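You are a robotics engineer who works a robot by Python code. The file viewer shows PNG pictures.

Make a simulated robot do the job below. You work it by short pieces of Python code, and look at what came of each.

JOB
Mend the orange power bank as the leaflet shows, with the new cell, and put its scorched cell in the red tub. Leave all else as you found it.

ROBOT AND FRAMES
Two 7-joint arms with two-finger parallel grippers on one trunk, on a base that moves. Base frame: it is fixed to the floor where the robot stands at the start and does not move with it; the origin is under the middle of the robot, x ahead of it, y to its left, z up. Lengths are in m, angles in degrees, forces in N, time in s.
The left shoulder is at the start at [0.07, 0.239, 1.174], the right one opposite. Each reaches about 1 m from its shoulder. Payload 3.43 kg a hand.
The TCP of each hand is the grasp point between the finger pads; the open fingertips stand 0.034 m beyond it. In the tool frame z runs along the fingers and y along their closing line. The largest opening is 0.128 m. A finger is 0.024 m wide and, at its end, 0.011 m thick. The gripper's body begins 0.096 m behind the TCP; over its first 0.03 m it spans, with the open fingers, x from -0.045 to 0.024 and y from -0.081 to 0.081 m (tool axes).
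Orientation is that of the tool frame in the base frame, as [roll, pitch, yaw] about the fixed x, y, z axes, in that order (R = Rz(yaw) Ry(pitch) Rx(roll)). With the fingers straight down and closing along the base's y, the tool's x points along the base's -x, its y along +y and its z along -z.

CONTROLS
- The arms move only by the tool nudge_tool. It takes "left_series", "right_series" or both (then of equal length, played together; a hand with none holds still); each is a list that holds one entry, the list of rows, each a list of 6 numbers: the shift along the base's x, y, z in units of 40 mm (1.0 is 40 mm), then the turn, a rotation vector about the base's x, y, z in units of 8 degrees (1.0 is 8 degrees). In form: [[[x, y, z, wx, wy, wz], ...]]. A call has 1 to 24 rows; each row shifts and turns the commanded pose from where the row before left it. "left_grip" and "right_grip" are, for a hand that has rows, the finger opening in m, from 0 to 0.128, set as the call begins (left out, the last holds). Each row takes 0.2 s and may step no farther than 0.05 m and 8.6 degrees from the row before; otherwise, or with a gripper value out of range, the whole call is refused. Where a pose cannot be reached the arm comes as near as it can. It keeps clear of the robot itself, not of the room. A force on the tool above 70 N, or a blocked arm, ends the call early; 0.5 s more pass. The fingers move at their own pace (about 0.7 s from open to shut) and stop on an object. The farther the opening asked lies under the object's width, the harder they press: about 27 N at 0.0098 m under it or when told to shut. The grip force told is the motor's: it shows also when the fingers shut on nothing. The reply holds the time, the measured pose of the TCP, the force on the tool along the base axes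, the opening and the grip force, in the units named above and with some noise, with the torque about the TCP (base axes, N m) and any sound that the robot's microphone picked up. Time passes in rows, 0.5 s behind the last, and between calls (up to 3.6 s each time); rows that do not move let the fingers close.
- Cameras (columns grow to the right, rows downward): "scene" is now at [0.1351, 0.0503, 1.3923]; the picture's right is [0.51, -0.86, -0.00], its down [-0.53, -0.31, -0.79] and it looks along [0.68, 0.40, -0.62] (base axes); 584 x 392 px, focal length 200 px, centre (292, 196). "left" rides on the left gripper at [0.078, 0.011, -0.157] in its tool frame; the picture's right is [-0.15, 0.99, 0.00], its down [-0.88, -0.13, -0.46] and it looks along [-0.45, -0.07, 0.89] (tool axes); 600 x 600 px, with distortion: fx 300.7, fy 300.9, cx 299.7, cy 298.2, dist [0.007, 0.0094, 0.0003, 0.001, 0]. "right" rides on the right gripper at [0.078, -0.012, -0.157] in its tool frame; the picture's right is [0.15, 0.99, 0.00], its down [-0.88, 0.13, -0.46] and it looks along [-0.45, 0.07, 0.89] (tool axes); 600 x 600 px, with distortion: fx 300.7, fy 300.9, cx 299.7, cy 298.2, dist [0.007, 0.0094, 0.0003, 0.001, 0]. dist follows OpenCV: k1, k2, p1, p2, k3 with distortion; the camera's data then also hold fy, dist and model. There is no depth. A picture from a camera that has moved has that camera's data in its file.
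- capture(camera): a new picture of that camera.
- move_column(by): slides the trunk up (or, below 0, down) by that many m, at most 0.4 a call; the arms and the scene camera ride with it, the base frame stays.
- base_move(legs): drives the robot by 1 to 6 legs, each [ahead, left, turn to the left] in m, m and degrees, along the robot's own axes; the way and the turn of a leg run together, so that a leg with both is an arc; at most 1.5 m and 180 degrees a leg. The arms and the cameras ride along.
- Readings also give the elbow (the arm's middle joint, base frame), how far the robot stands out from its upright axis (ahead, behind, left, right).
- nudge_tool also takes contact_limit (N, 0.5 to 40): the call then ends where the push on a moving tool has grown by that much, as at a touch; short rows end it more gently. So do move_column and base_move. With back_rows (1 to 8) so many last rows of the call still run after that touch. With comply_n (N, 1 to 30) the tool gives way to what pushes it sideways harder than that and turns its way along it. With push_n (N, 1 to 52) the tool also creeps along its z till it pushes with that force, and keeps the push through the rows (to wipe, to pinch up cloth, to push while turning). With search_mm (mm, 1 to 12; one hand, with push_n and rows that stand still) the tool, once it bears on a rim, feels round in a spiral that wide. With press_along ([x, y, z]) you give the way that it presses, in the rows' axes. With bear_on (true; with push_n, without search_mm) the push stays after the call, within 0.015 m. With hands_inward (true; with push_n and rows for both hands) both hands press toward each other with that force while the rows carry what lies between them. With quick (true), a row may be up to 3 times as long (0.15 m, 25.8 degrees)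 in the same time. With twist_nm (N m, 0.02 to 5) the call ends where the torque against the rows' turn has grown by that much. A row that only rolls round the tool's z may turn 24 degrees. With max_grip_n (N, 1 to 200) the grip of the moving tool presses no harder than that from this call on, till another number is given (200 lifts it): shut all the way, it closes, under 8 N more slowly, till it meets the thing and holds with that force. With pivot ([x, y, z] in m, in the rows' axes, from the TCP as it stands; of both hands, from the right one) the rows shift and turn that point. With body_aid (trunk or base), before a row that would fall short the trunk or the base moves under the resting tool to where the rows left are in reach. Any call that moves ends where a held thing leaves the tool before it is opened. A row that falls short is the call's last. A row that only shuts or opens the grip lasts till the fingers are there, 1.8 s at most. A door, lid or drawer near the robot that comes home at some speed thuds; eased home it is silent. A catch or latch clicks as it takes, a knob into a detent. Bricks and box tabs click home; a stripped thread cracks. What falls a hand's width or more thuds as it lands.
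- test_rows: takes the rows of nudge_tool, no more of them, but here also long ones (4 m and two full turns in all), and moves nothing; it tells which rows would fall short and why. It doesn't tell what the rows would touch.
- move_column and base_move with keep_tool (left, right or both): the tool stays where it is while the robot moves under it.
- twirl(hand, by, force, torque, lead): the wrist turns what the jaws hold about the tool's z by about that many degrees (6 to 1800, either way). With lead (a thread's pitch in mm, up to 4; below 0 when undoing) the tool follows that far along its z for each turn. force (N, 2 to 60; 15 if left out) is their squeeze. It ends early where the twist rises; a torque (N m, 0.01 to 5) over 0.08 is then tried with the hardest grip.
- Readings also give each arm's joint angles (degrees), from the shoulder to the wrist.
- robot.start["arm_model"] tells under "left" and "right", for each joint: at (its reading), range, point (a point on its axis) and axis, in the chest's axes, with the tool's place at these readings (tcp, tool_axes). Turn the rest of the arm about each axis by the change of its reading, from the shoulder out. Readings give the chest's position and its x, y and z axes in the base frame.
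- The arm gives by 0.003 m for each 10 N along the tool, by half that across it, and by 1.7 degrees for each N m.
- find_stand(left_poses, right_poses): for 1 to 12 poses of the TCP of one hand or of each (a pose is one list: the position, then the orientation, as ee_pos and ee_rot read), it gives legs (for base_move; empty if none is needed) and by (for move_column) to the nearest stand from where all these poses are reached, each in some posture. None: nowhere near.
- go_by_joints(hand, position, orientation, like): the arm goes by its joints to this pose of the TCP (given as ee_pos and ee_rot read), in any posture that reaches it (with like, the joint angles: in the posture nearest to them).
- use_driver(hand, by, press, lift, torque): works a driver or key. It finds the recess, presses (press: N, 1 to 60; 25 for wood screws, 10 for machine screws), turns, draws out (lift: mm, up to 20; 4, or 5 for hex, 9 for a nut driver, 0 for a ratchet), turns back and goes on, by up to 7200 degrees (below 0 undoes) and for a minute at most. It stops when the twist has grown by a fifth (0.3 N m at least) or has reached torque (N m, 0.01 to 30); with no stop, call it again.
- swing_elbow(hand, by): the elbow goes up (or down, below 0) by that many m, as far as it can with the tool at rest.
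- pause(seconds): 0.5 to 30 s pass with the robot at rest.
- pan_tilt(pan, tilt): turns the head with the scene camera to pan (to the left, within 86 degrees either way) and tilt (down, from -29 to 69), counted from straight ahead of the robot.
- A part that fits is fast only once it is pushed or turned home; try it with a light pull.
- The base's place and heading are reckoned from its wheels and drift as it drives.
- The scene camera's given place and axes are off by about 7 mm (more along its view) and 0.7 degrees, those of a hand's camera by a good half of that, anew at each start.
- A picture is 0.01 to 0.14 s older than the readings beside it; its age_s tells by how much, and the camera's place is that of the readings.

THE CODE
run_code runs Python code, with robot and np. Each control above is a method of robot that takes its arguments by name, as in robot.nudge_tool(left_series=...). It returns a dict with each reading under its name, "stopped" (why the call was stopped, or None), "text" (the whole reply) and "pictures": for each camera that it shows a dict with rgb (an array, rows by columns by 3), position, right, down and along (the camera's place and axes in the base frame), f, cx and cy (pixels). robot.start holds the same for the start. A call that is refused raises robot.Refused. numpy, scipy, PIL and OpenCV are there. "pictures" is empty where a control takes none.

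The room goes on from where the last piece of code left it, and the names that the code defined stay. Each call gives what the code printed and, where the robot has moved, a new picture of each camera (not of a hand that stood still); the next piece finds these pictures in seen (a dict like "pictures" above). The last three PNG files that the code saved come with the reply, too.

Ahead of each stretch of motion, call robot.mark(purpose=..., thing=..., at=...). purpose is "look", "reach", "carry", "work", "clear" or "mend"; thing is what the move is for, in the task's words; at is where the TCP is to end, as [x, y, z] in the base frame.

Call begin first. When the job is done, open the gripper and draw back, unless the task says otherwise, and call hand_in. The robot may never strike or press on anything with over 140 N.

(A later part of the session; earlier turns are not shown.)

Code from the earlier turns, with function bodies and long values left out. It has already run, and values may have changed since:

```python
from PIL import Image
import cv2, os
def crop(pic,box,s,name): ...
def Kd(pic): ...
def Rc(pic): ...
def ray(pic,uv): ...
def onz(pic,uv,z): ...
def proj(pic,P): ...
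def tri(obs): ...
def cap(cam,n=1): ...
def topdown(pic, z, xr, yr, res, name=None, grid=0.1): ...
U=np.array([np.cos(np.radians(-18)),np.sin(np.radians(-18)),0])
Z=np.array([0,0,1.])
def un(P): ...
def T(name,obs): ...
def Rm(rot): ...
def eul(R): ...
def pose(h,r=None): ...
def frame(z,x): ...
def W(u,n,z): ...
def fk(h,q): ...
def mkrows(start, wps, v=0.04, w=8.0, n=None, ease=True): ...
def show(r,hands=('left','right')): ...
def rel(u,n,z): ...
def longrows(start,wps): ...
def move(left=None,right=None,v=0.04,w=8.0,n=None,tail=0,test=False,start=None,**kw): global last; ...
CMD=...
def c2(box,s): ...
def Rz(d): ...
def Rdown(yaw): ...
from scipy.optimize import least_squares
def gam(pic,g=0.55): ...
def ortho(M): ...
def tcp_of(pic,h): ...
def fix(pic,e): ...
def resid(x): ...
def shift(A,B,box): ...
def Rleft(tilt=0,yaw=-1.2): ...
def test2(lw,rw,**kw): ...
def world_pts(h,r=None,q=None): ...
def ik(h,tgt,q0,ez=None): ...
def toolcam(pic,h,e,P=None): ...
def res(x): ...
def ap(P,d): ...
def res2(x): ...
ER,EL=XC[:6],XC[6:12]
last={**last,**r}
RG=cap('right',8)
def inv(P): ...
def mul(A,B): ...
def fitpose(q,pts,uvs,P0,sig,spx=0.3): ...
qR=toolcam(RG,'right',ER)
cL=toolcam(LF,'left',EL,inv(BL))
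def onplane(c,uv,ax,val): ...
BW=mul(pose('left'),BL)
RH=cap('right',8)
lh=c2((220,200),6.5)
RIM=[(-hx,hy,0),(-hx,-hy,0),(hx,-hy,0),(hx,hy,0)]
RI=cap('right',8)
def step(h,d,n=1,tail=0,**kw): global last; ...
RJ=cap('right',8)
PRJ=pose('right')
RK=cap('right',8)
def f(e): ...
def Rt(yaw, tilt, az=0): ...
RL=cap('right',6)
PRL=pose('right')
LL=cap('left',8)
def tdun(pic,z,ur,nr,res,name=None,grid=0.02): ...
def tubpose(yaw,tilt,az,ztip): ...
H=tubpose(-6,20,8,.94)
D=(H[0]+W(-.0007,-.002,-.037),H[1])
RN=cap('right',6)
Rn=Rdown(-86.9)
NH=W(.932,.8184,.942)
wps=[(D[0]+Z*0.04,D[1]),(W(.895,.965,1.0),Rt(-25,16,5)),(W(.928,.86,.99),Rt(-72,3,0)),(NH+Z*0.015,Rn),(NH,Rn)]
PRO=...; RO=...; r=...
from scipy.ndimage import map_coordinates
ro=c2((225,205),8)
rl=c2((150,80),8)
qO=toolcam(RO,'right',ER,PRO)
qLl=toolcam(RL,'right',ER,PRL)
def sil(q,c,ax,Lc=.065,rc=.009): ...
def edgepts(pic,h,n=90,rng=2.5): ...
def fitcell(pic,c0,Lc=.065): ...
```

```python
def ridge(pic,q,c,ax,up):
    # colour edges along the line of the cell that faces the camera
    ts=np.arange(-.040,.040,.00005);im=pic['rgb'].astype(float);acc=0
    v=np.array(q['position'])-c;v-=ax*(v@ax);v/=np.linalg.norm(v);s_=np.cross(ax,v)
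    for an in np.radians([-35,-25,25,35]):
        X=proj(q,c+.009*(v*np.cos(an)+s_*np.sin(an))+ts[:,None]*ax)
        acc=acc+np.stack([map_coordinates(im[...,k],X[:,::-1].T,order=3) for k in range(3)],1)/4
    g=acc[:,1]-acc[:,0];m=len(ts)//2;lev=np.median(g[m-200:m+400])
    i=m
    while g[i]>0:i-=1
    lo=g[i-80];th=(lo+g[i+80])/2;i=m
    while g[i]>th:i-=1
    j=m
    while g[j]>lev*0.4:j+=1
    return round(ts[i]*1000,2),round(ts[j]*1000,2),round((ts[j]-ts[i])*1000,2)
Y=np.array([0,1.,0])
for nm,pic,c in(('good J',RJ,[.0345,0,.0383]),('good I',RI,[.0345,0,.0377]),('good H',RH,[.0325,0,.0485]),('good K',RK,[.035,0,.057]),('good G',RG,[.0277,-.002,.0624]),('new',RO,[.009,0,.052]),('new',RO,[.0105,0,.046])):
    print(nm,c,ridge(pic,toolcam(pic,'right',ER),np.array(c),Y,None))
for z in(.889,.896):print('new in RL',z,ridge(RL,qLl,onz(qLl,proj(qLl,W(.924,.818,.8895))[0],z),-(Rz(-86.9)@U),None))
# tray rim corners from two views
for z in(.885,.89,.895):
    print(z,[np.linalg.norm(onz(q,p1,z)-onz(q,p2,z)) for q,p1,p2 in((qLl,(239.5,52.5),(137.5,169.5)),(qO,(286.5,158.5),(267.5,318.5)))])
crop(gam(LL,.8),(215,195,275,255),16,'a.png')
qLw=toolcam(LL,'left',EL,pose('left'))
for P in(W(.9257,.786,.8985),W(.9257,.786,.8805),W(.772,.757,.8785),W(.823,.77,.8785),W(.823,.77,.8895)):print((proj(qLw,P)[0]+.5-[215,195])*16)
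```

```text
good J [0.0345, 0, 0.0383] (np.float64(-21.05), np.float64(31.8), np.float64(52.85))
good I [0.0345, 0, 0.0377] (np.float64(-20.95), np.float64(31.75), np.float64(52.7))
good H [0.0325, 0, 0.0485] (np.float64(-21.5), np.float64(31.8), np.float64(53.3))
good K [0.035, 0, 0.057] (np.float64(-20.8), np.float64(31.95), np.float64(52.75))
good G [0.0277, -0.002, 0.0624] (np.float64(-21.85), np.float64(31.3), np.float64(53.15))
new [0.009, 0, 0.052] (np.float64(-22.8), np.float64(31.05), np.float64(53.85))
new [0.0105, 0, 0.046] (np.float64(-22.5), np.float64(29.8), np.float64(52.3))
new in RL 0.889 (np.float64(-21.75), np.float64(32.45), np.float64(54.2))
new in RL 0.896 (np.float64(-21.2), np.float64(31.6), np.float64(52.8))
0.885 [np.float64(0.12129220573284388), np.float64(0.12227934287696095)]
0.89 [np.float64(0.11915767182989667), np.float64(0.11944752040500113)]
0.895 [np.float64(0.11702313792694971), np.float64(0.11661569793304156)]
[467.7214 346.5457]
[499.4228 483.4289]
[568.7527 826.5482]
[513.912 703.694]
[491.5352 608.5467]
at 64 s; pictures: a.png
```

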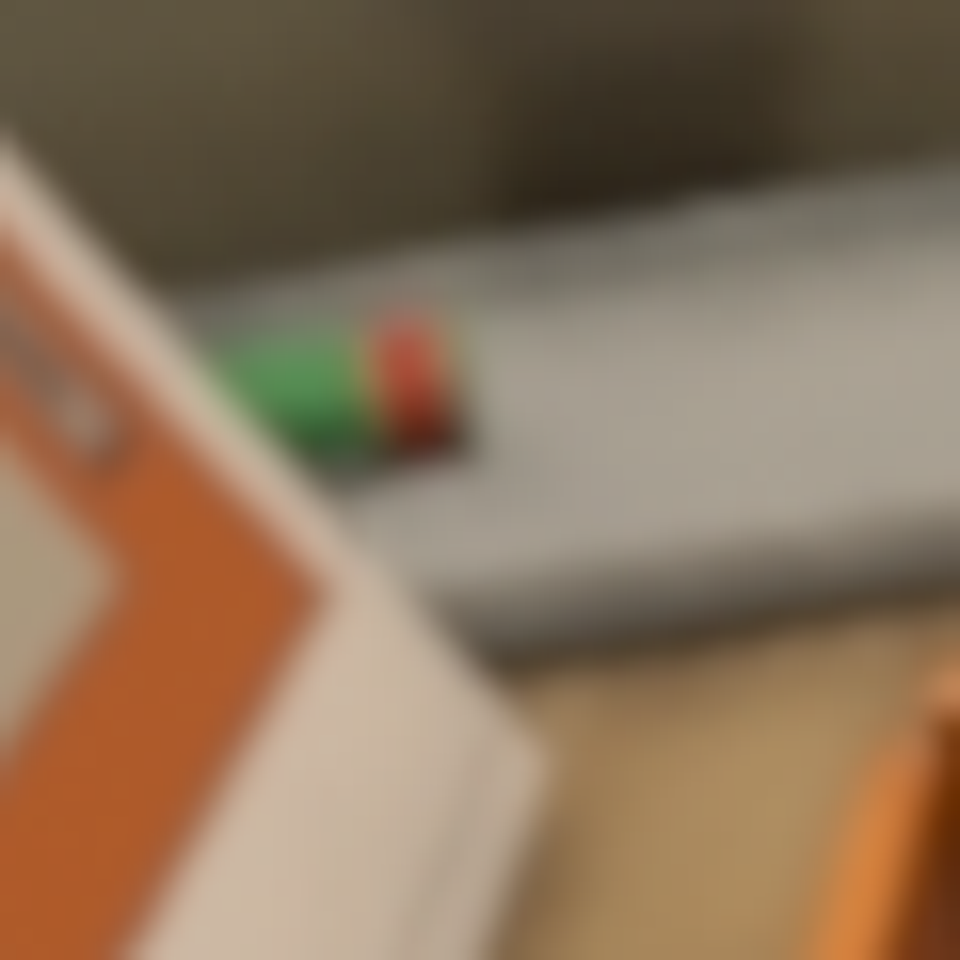

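```python
d=Rn@np.array([0.0015,-0.0015,0])
robot.mark(purpose='reach',thing='new cell',at=list(NH+d-Z*0.011))
r=move(right=[(NH+d-Z*0.002,Rn),(NH+d-Z*0.012,Rn)],v=0.001,tail=2,contact_limit=2,right_grip=0.058)
RP=cap('right',8);PRP=pose('right');print(un(tcp_of(RP,'right')[0]))
crop(gam(RP,.8),(225,205,385,315),8,'a.png')
```

```text
t 67.2 stopped stopped in row 10 (right hand): the force on the tool changed by as much as was asked; the commanded pose now lies on the row's line, as far along as the tool got
right un [0.9317 0.8162 0.9365] rot [-180.0, 0.0, 165.1] F [-0.5, -0.8, 1.4] T [0.01, 0.03, 0.02] w 0.0576 gf 0.0 
   q [82.6, 70.5, -79.8, 81.9, -92.9, 92.7, -81.5] elbow [0.9689 0.4786 1.1613]
   right joints allow a turn about the tool's z of : [250.0, -90.0]
   robot x, y, heading : [0.3918, 0.1124, 72.2]
   chest position : [0.3922, 0.1174, 1.1772]
   stopped in row 10 (right hand) : the force on the tool changed by as much as was asked; the commanded pose now lies on the row's line, as far along as the tool got
[0.9315 0.8167 0.9357]
at 67 s; pictures: scene, right, a.png
```

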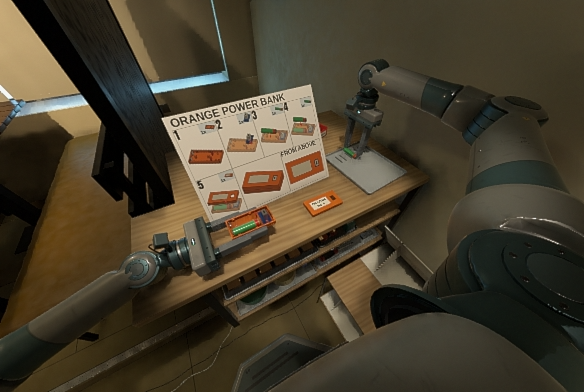

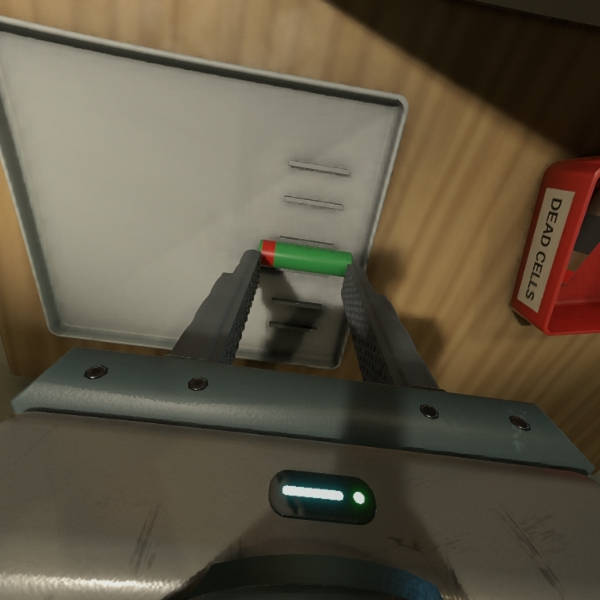

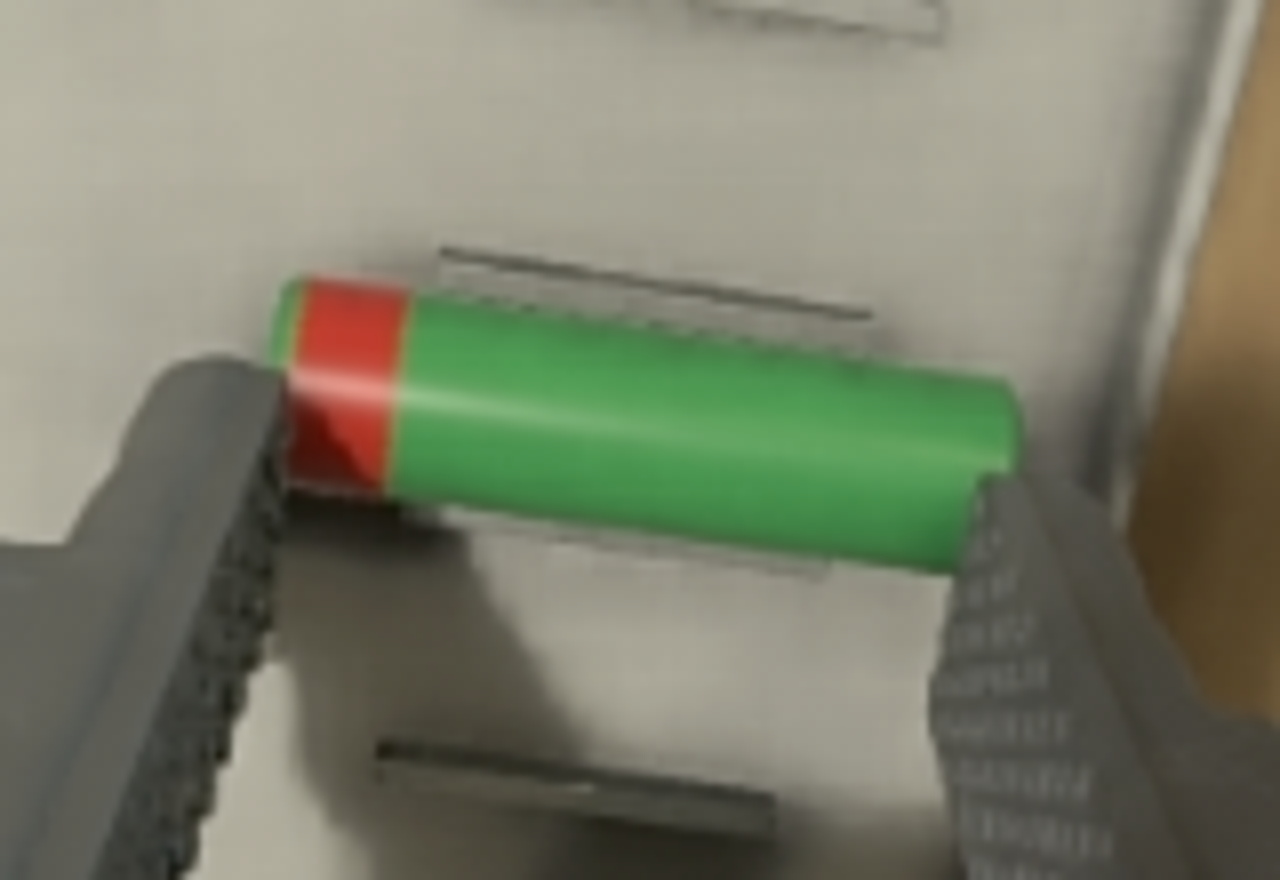

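```python
dy=Rn@np.array([0,0.0003,0])
rows=[[0.]*6]+[[float(k) for k in np.r_[(dy-Z*0.0039)/2/0.04,0,0,0]]]*2
r=robot.nudge_tool(right_series=[rows],right_grip=0.072);last={**last,**r};show(r,('right',))
r=step('right',[0,0,0],tail=1,right_grip=0.0)
RQ=cap('right',8);PRQ=pose('right')
crop(gam(RQ,.8),(225,205,385,315),8,'a.png')
print(ridge(RQ,toolcam(RQ,'right',ER),np.array([.008,0,.039]),Y,None))
```

```text
t 68.5 stopped None
right un [0.9316 0.8155 0.9319] rot [179.7, 0.1, 165.2] F [0.7, 0.1, 0.3] T [0.01, -0.01, -0.01] w 0.0718 gf 0.1 
   q [82.2, 70.7, -79.8, 82.3, -93.1, 92.1, -81.3] elbow [0.966  0.4744 1.156 ]
   right joints allow a turn about the tool's z of : [250.0, -90.0]
   robot x, y, heading : [0.3918, 0.1124, 72.2]
   chest position : [0.3925, 0.1176, 1.1772]
t 69.3 stopped None
right un [0.9312 0.8153 0.9319] rot [179.7, -0.1, 165.2] F [-0.4, -0.2, 2.0] T [0.01, 0.02, 0.02] w 0.0642 gf 26.9 
   q [82.1, 70.7, -79.8, 82.3, -93.0, 92.0, -81.4] elbow [0.9664 0.4729 1.1572]
   left_mean force : [0.24, -0.07, -0.88]
   right_mean force : [0.46, 0.36, 0.45]
   right joints allow a turn about the tool's z of : [250.0, -90.0]
   robot x, y, heading : [0.3918, 0.1124, 72.2]
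   chest position : [0.3922, 0.1175, 1.1772]
(np.float64(-21.3), np.float64(31.55), np.float64(52.85))
at 69 s; pictures: scene, right, a.png
```

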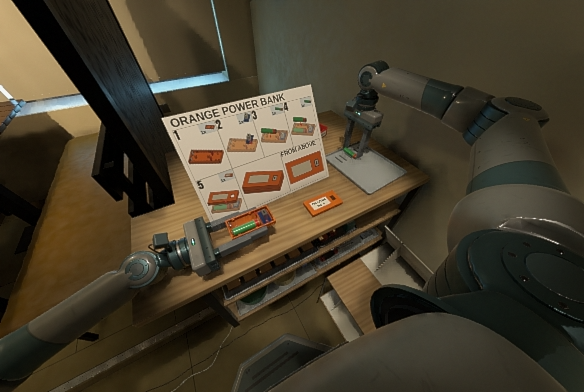

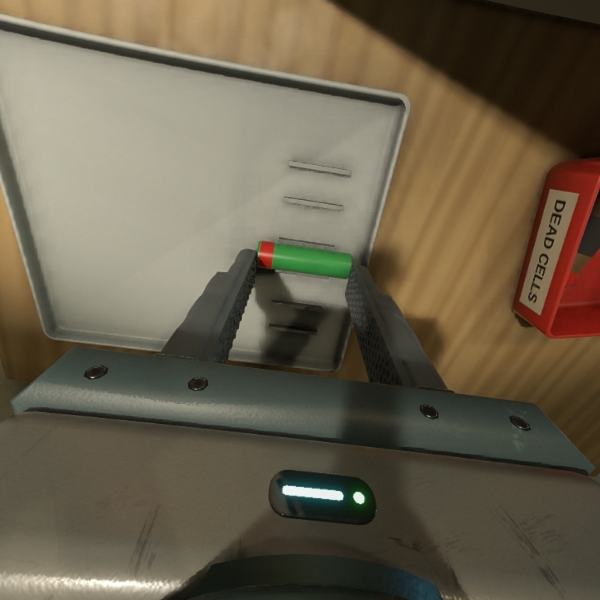

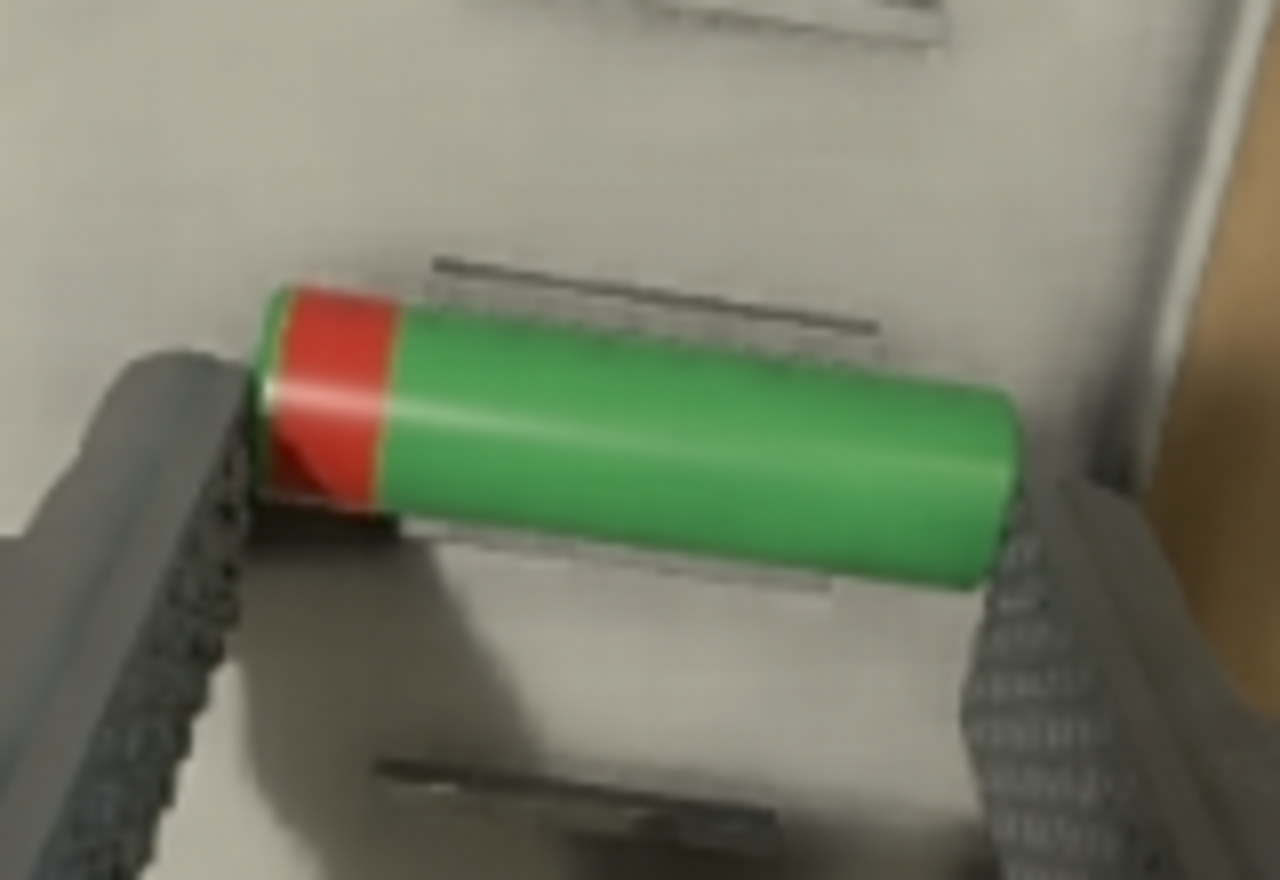

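```python
CMD.pop('right',None)
Rj=Rdown(-1.25);HV=PRJ[0]+Z*0.018
robot.mark(purpose='carry',thing='new cell, into the power bank',at=list(PRJ[0]))
wps=[(PRQ[0]+Z*0.035,Rn),(W(.905,.765,1.015),Rdown(-65)),(W(.82,.715,1.035),Rdown(-42)),(W(.62,.69,1.038),Rdown(-12)),(W(.48,.684,1.035),Rj),(HV+Z*0.008+U*0.008,Rj),(HV,Rj)]
if move(right=wps,v=0.035,test=True).startswith('every'):
    r=move(right=wps,v=0.035,tail=1)
    RR=cap('right',8);LR=cap('left',8);PRR=pose('right')
    crop(gam(RR,.8),(190,165,390,305),6.2,'a.png');crop(gam(LR,.7),(220,200,410,350),6.5,'b.png')
```

```text
19 every row is in reach
t 74.4 stopped None
right un [0.429  0.6835 1.0187] rot [-179.9, 0.1, -109.4] F [-0.2, -1.3, 0.1] T [0.0, 0.01, 0.03] w 0.0642 gf 26.7 
   q [92.2, 30.6, -78.4, 126.0, -81.0, 99.4, -81.8] elbow [0.7593 0.6865 1.1997]
   right joints allow a turn about the tool's z of : [260.0, -90.0]
   robot x, y, heading : [0.3918, 0.1124, 72.2]
   chest position : [0.3915, 0.1186, 1.1767]
at 74 s; pictures: scene, right, left, a.png, b.png
```

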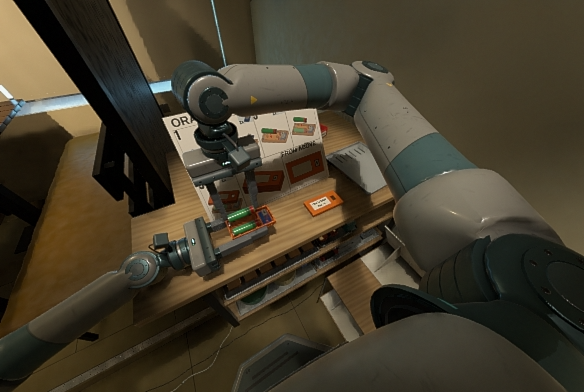

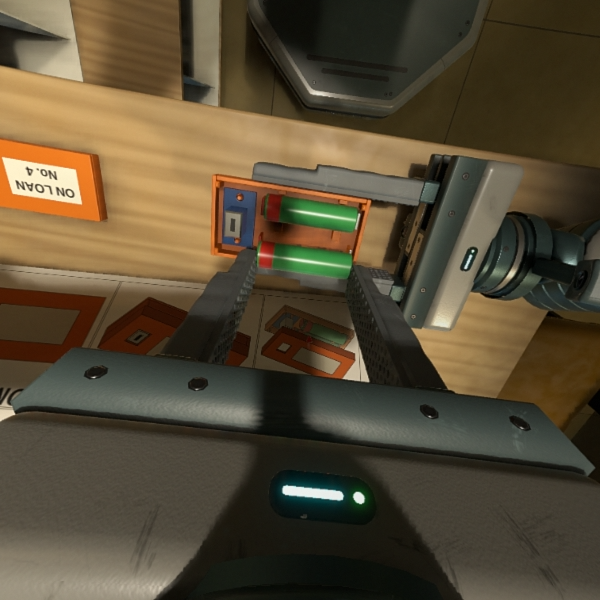

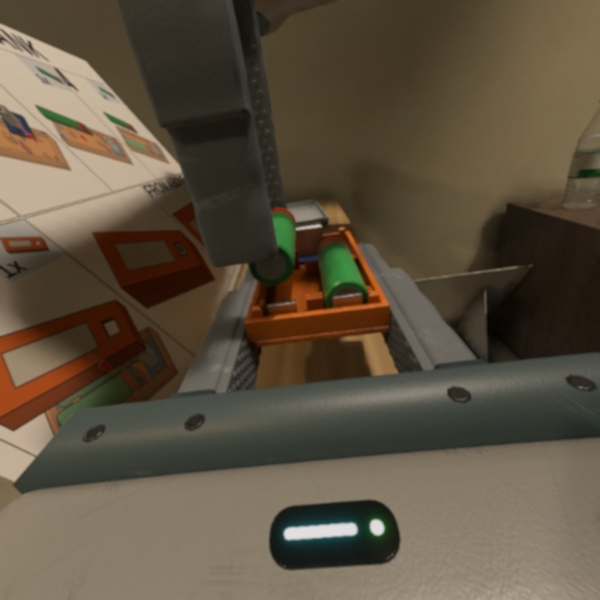

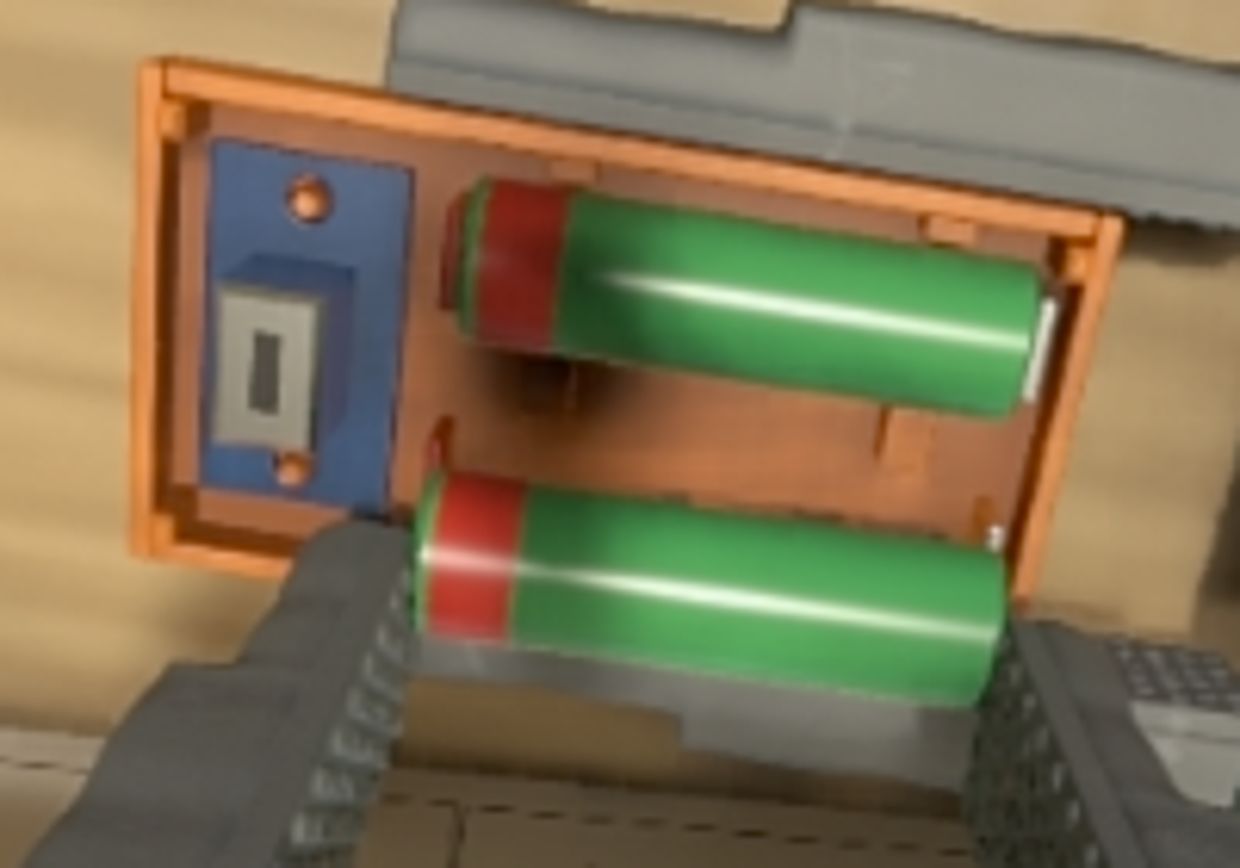

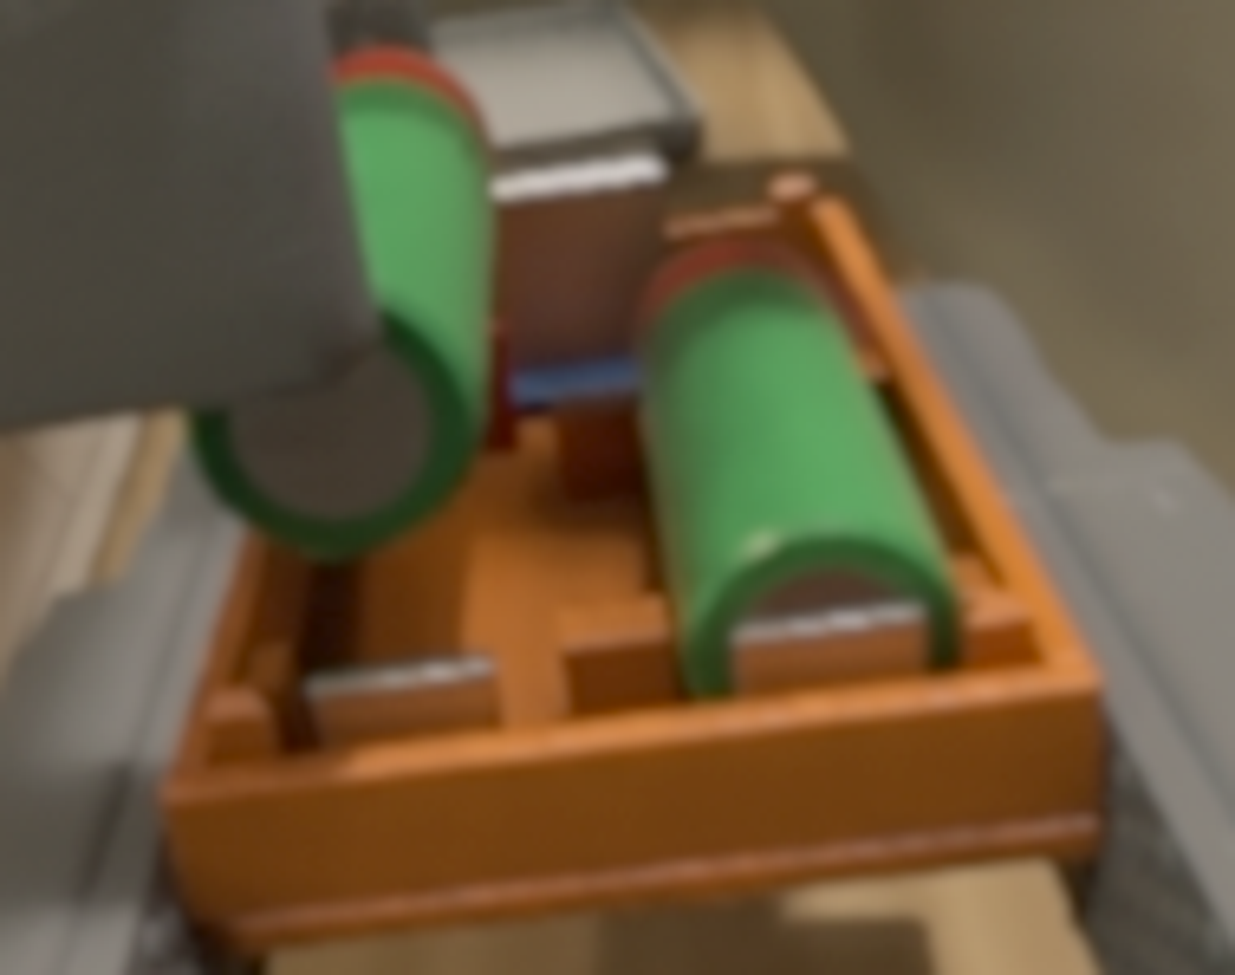

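```python
rj=c2((190,165),6.2)
sg=np.array([.003]*3+[.002,.002,.01])
def tb(cs_,P):
    B=inv(fitpose(qR,RIM[1:],[rj(*c_) for c_ in cs_],mul(inv(P),BW),sg));print('  cell centre in B',(B[0]+B[1]@np.array([.008,0,.039]))*1000,'yaw',np.degrees(B[1][0,0]));return B
tb([(1163,262),(84,88),(78,621)],PRJ);tb([(1128,232),(137,73),(125,571)],(W(.4299,.6839,1.0191),Rm([-179.9,-.1,-109.2])));tb([(1126,214),(140,61),(131,557)],PRR)
print('old',onplane(cL,lh(358,440),0,-.0472)*1000,'new',onplane(cL,lh(330,428),0,-.0472)*1000)
print('bay',[onplane(cL,lh(*p),0,-.0487)*1000 for p in((305,686),(495,661))],[onplane(cL,lh(*p),0,-.036)*1000 for p in((288,668),(563,655))])
print('red end top',onplane(cL,lh(385,44),0,.0155)*1000,'seated',onplane(cL,lh(447,274),0,.0155)*1000)
```

```text
fit [-1.9314 -1.0776 -0.0265] [ 0.0104 -0.0016 -0.2979] [-0.1  0.1 -0.2 -0.2  0.3  0.1]
  cell centre in B [-14.5552  13.6415   0.3608] yaw 0.24556894900016776
fit [-1.8174 -0.378   1.1973] [ 0.0216 -0.01   -0.189 ] [-0.   0.1 -0.3 -0.1  0.3 -0.1]
  cell centre in B [-14.3292  13.5688  18.7543] yaw 0.136267956271407
fit [-2.7315 -1.9369 -1.4105] [ 0.0185 -0.0072 -0.0903] [ 0.   0.1 -0.3 -0.1  0.3 -0. ]
  cell centre in B [-14.3349  14.8865  20.9296] yaw -0.1617673917150351
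old [-47.2     13.2437  18.4851] new [-47.2     14.7605  19.4912]
bay [array([-48.7   ,  19.4479,   3.1875]), array([-48.7   ,   7.2831,   3.1735])] [array([-36.    ,  22.9768,  -1.8994]), array([-36.    ,   3.7044,  -3.746 ])]
red end top [15.5    13.4467 30.0778] seated [15.5    11.5405  9.3096]
at 74 s; pictures: none, as the robot has not moved
```

```python
Rj=Rdown(-1.05)
H2=HV+BW[1]@np.array([-.0002,-.0014,-.006])
r=move(right=[(H2,Rj)],n=2)
RS=cap('right',8);LS=cap('left',8);PRS=pose('right')
crop(gam(RS,.8),(190,165,390,305),6.2,'a.png')
def overlay(pic,cam,curves,box,s,name,g=.7):
    im=np.array(Image.fromarray(gam(pic,g)['rgb']).crop(box).resize((int((box[2]-box[0])*s),int((box[3]-box[1])*s)),Image.BICUBIC))
    for cv_ in curves:
        p=((proj(cam,cv_)+.5-box[:2])*s).round().astype(np.int32);cv2.polylines(im,[p],False,(0,255,255),1)
    Image.fromarray(im).save(name)
guides=[np.array([[-.0472,y_,z_] for z_ in(-.003,.025)]) for y_ in(.0043,.0133,.0223)]
overlay(LS,cL,guides,(220,200,410,350),6.5,'b.png')
```

```text
t 75.2 stopped None
right un [0.4292 0.6831 1.0129] rot [-179.9, 0.1, -109.4] F [0.3, -0.3, -0.9] T [0.0, -0.03, -0.01] w 0.0642 gf 27.2 
   q [91.6, 30.6, -78.8, 126.5, -81.8, 99.1, -81.5] elbow [0.7619 0.6839 1.1939]
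   right joints allow a turn about the tool's z of : [260.0, -90.0]
   robot x, y, heading : [0.3918, 0.1124, 72.2]
   chest position : [0.3915, 0.1186, 1.1768]
at 75 s; pictures: scene, right, a.png, b.png
```

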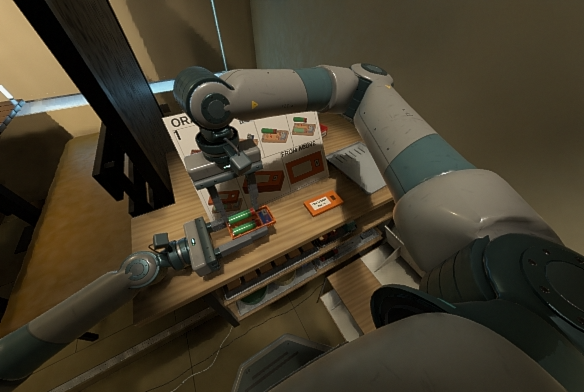

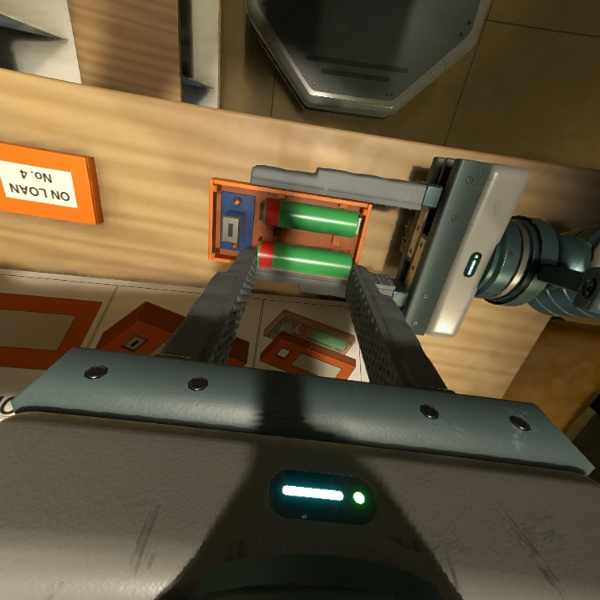

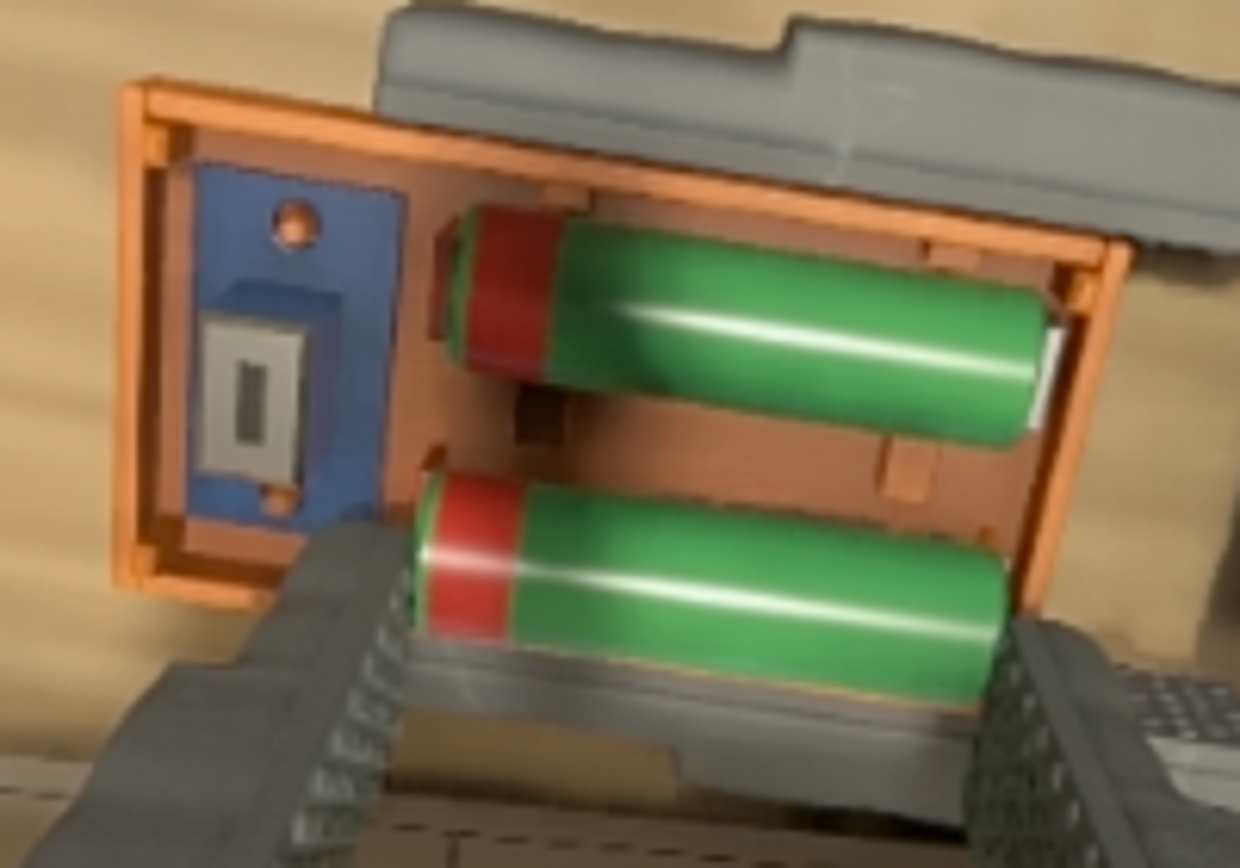

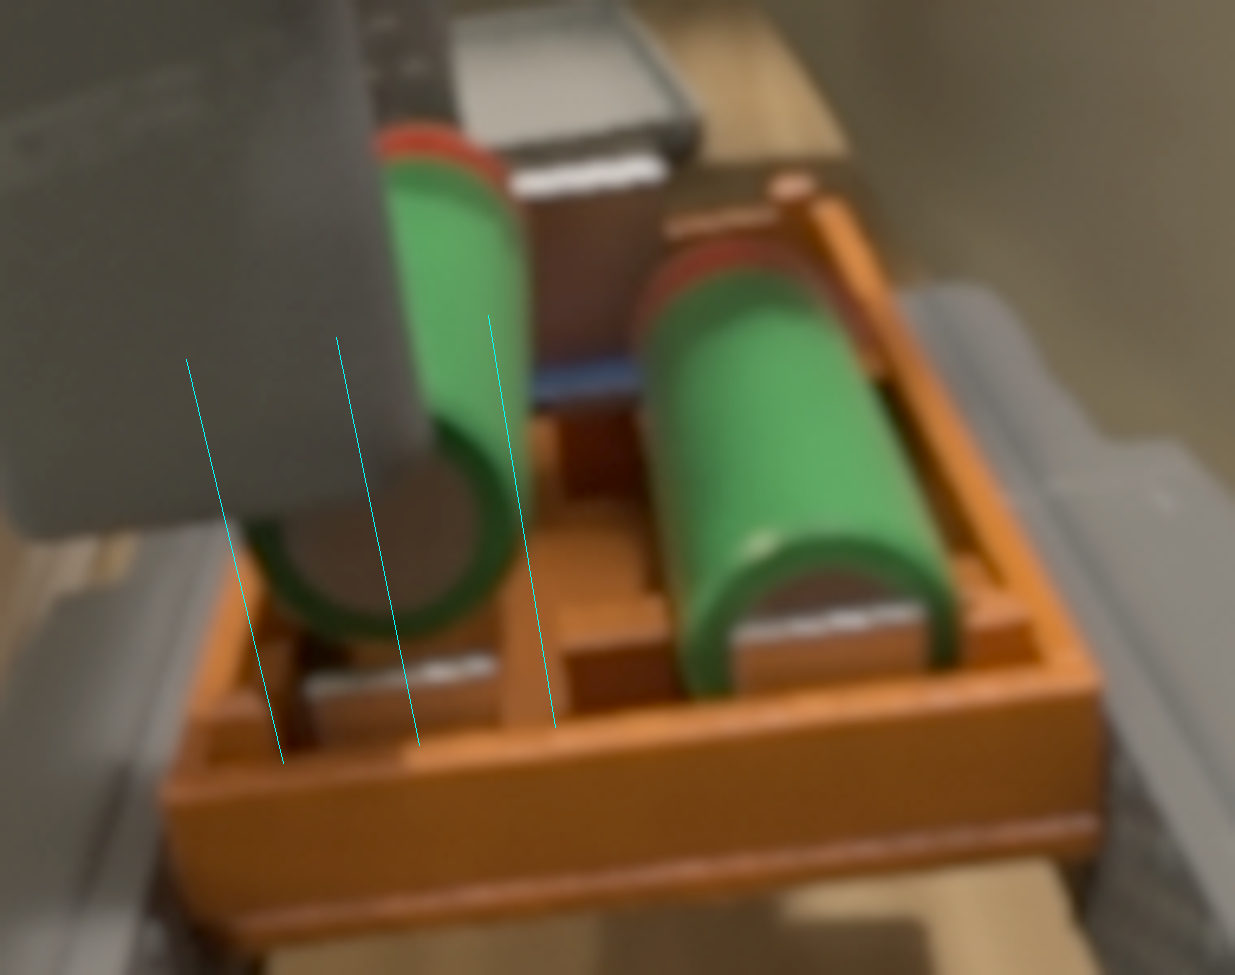

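```python
B_=tb([(1137,243),(121,85),(112,588)],PRS)
print(onplane(cL,lh(381,528),0,-.0472)*1000)
cx_=(B_[0]+B_[1]@np.array([.008,0,.039]))[0]
dx=float(np.clip(-.01455-cx_,-.0008,.0008))
H3=H2+BW[1]@np.array([dx,.0002,-.001]);H4=H3-Z*0.015
robot.mark(purpose='carry',thing='new cell, into the power bank',at=list(H4))
r=move(right=[(H3,Rj),(H4,Rj)],v=0.002,tail=2,contact_limit=5)
RT=cap('right',8);LT=cap('left',8);PRT=pose('right')
crop(gam(RT,.8),(190,165,390,305),6.2,'a.png');overlay(LT,cL,guides,(220,200,410,350),6.5,'b.png')
```

```text
fit [-2.4522 -0.627   0.3271] [ 0.0075  0.0002 -0.2553] [-0.1  0.2 -0.2 -0.4  0.4  0.2]
  cell centre in B [-14.3752  13.1158  13.3923] yaw 0.0032286157041598717
[-47.2     12.9259  12.5826]
t 77.4 stopped stopped in row 9 (right hand): the force on the tool changed by as much as was asked; the commanded pose now lies on the row's line, as far along as the tool got
right un [0.4294 0.6829 1.0032] rot [-179.9, 0.1, -109.4] F [0.6, 0.1, -0.2] T [-0.01, -0.06, -0.05] w 0.0642 gf 26.9 
   q [90.6, 30.7, -79.3, 126.7, -83.0, 98.8, -81.5] elbow [0.7594 0.689  1.1866]
   right joints allow a turn about the tool's z of : [260.0, -90.0]
   robot x, y, heading : [0.3918, 0.1124, 72.2]
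   chest position : [0.3914, 0.1186, 1.1767]
   stopped in row 9 (right hand) : the force on the tool changed by as much as was asked; the commanded pose now lies on the row's line, as far along as the tool got
at 77 s; pictures: scene, right, left, a.png, b.png
```

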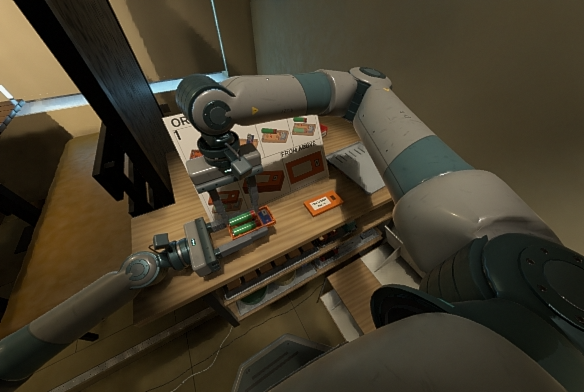

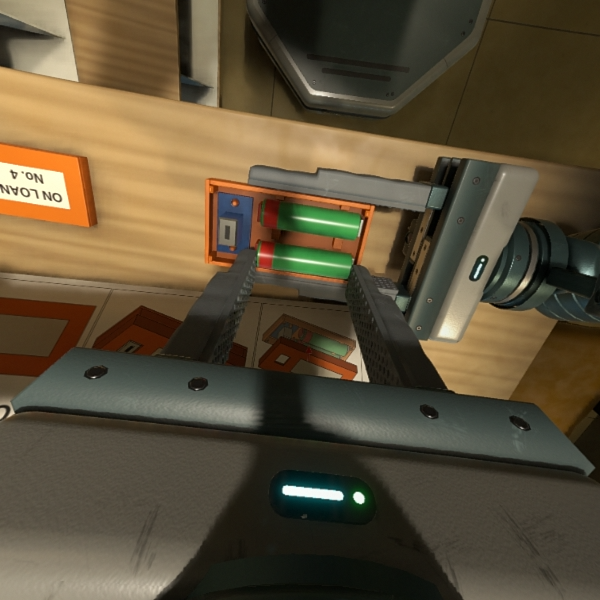

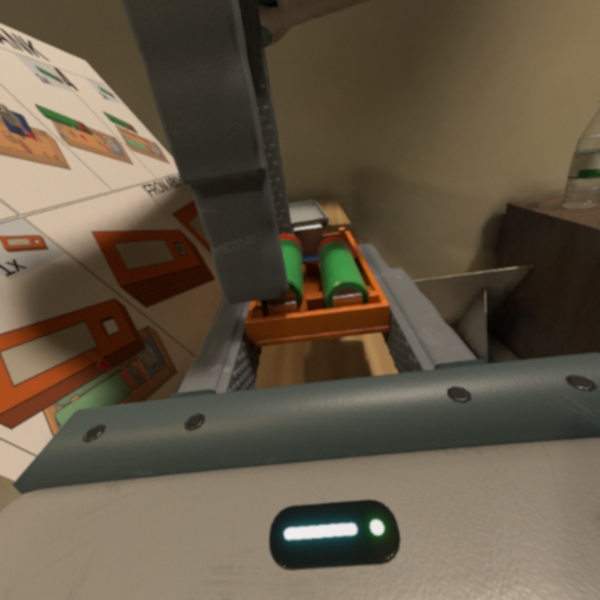

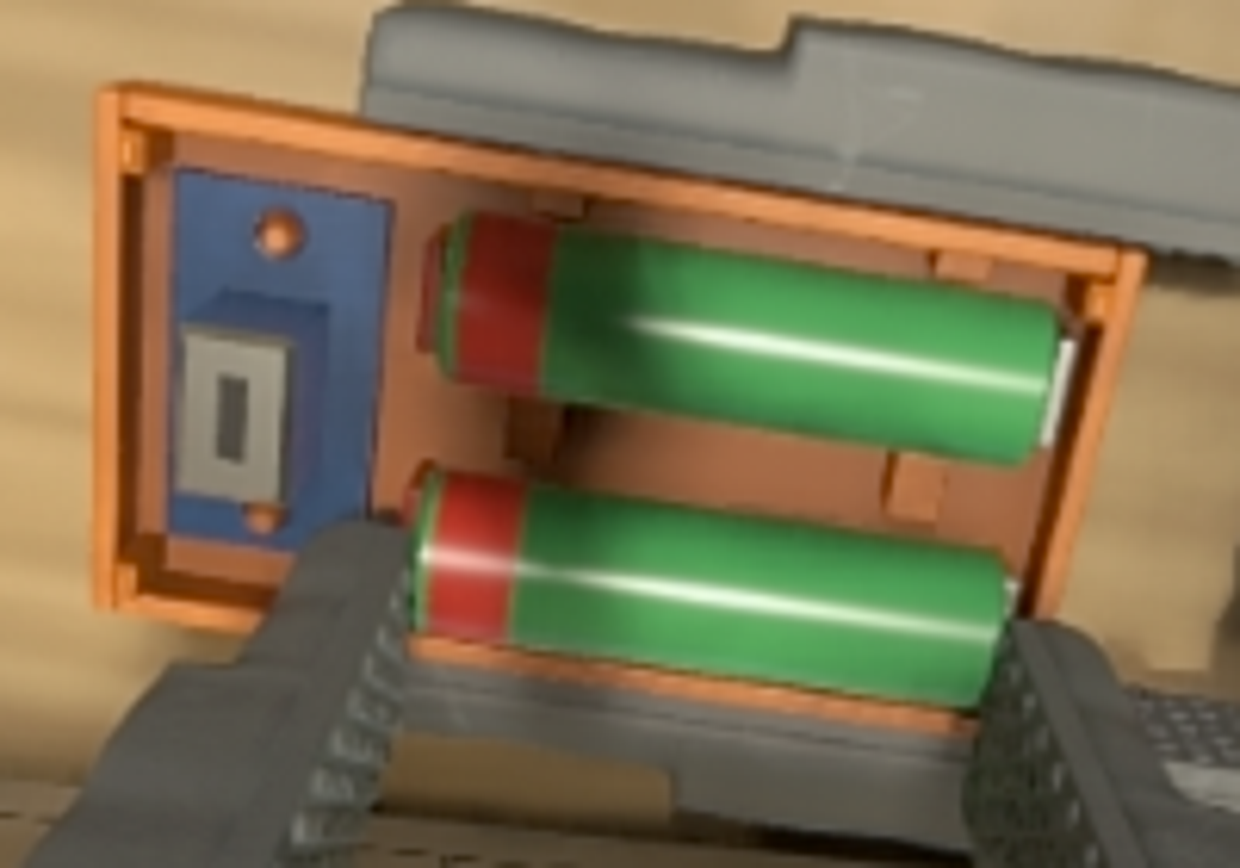

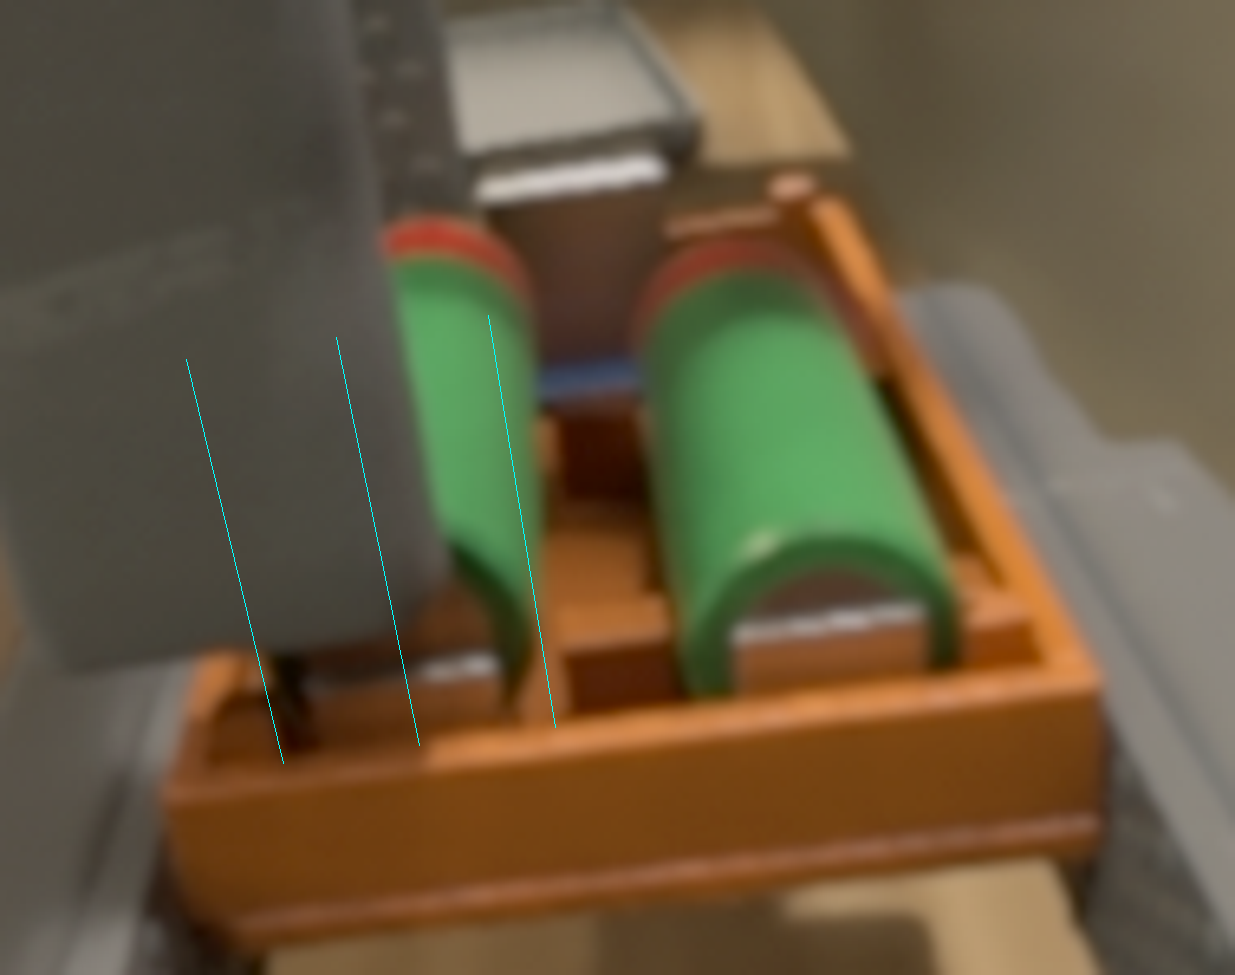

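```python
robot.mark(purpose='work',thing='new cell, pressed home',at=list(PRJ[0]))
r=step('right',-Z*0.010,n=7,tail=3,contact_limit=18)
show(r,('left',))
RU=cap('right',8);LU=cap('left',8);PRU=pose('right')
crop(gam(RU,.8),(190,165,390,305),6.2,'a.png');crop(gam(LU,.7),(220,200,410,350),6.5,'b.png')
print(shift(LT,LU,(310,290,395,345)))
```

```text
t 79.6 stopped None
right un [0.4294 0.6835 0.9963] rot [-180.0, 0.0, -109.4] F [0.2, -2.0, 5.7] T [-0.09, 0.07, -0.01] w 0.0642 gf 27.8 
   q [89.9, 30.8, -79.6, 126.9, -83.9, 98.5, -81.6] elbow [0.7624 0.6875 1.1856]
   left_mean force : [0.09, 0.97, -7.4]
   right_mean force : [0.12, -0.98, 6.64]
   right joints allow a turn about the tool's z of : [250.0, -90.0]
   robot x, y, heading : [0.3918, 0.1124, 72.2]
   chest position : [0.3915, 0.1186, 1.1767]
   heard : snap
t 79.6 stopped None
left un [0.4394 0.6609 0.9425] rot [76.8, -89.7, 83.8] F [-0.9, 0.0, -7.4] T [-0.13, -0.04, 0.02] w 0.0576 gf 26.4 
   q [46.2, 34.1, -75.7, 119.8, 117.1, -14.4, 117.0] elbow [-0.1221  0.5685  0.9262]
   left_mean force : [0.09, 0.97, -7.4]
   right_mean force : [0.12, -0.98, 6.64]
   right joints allow a turn about the tool's z of : [250.0, -90.0]
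   robot x, y, heading : [0.3918, 0.1124, 72.2]
   chest position : [0.3915, 0.1186, 1.1767]
   heard : snap
(array([ 0.12, -0.06]), 0.987)
at 80 s; pictures: scene, right, a.png, b.png
```

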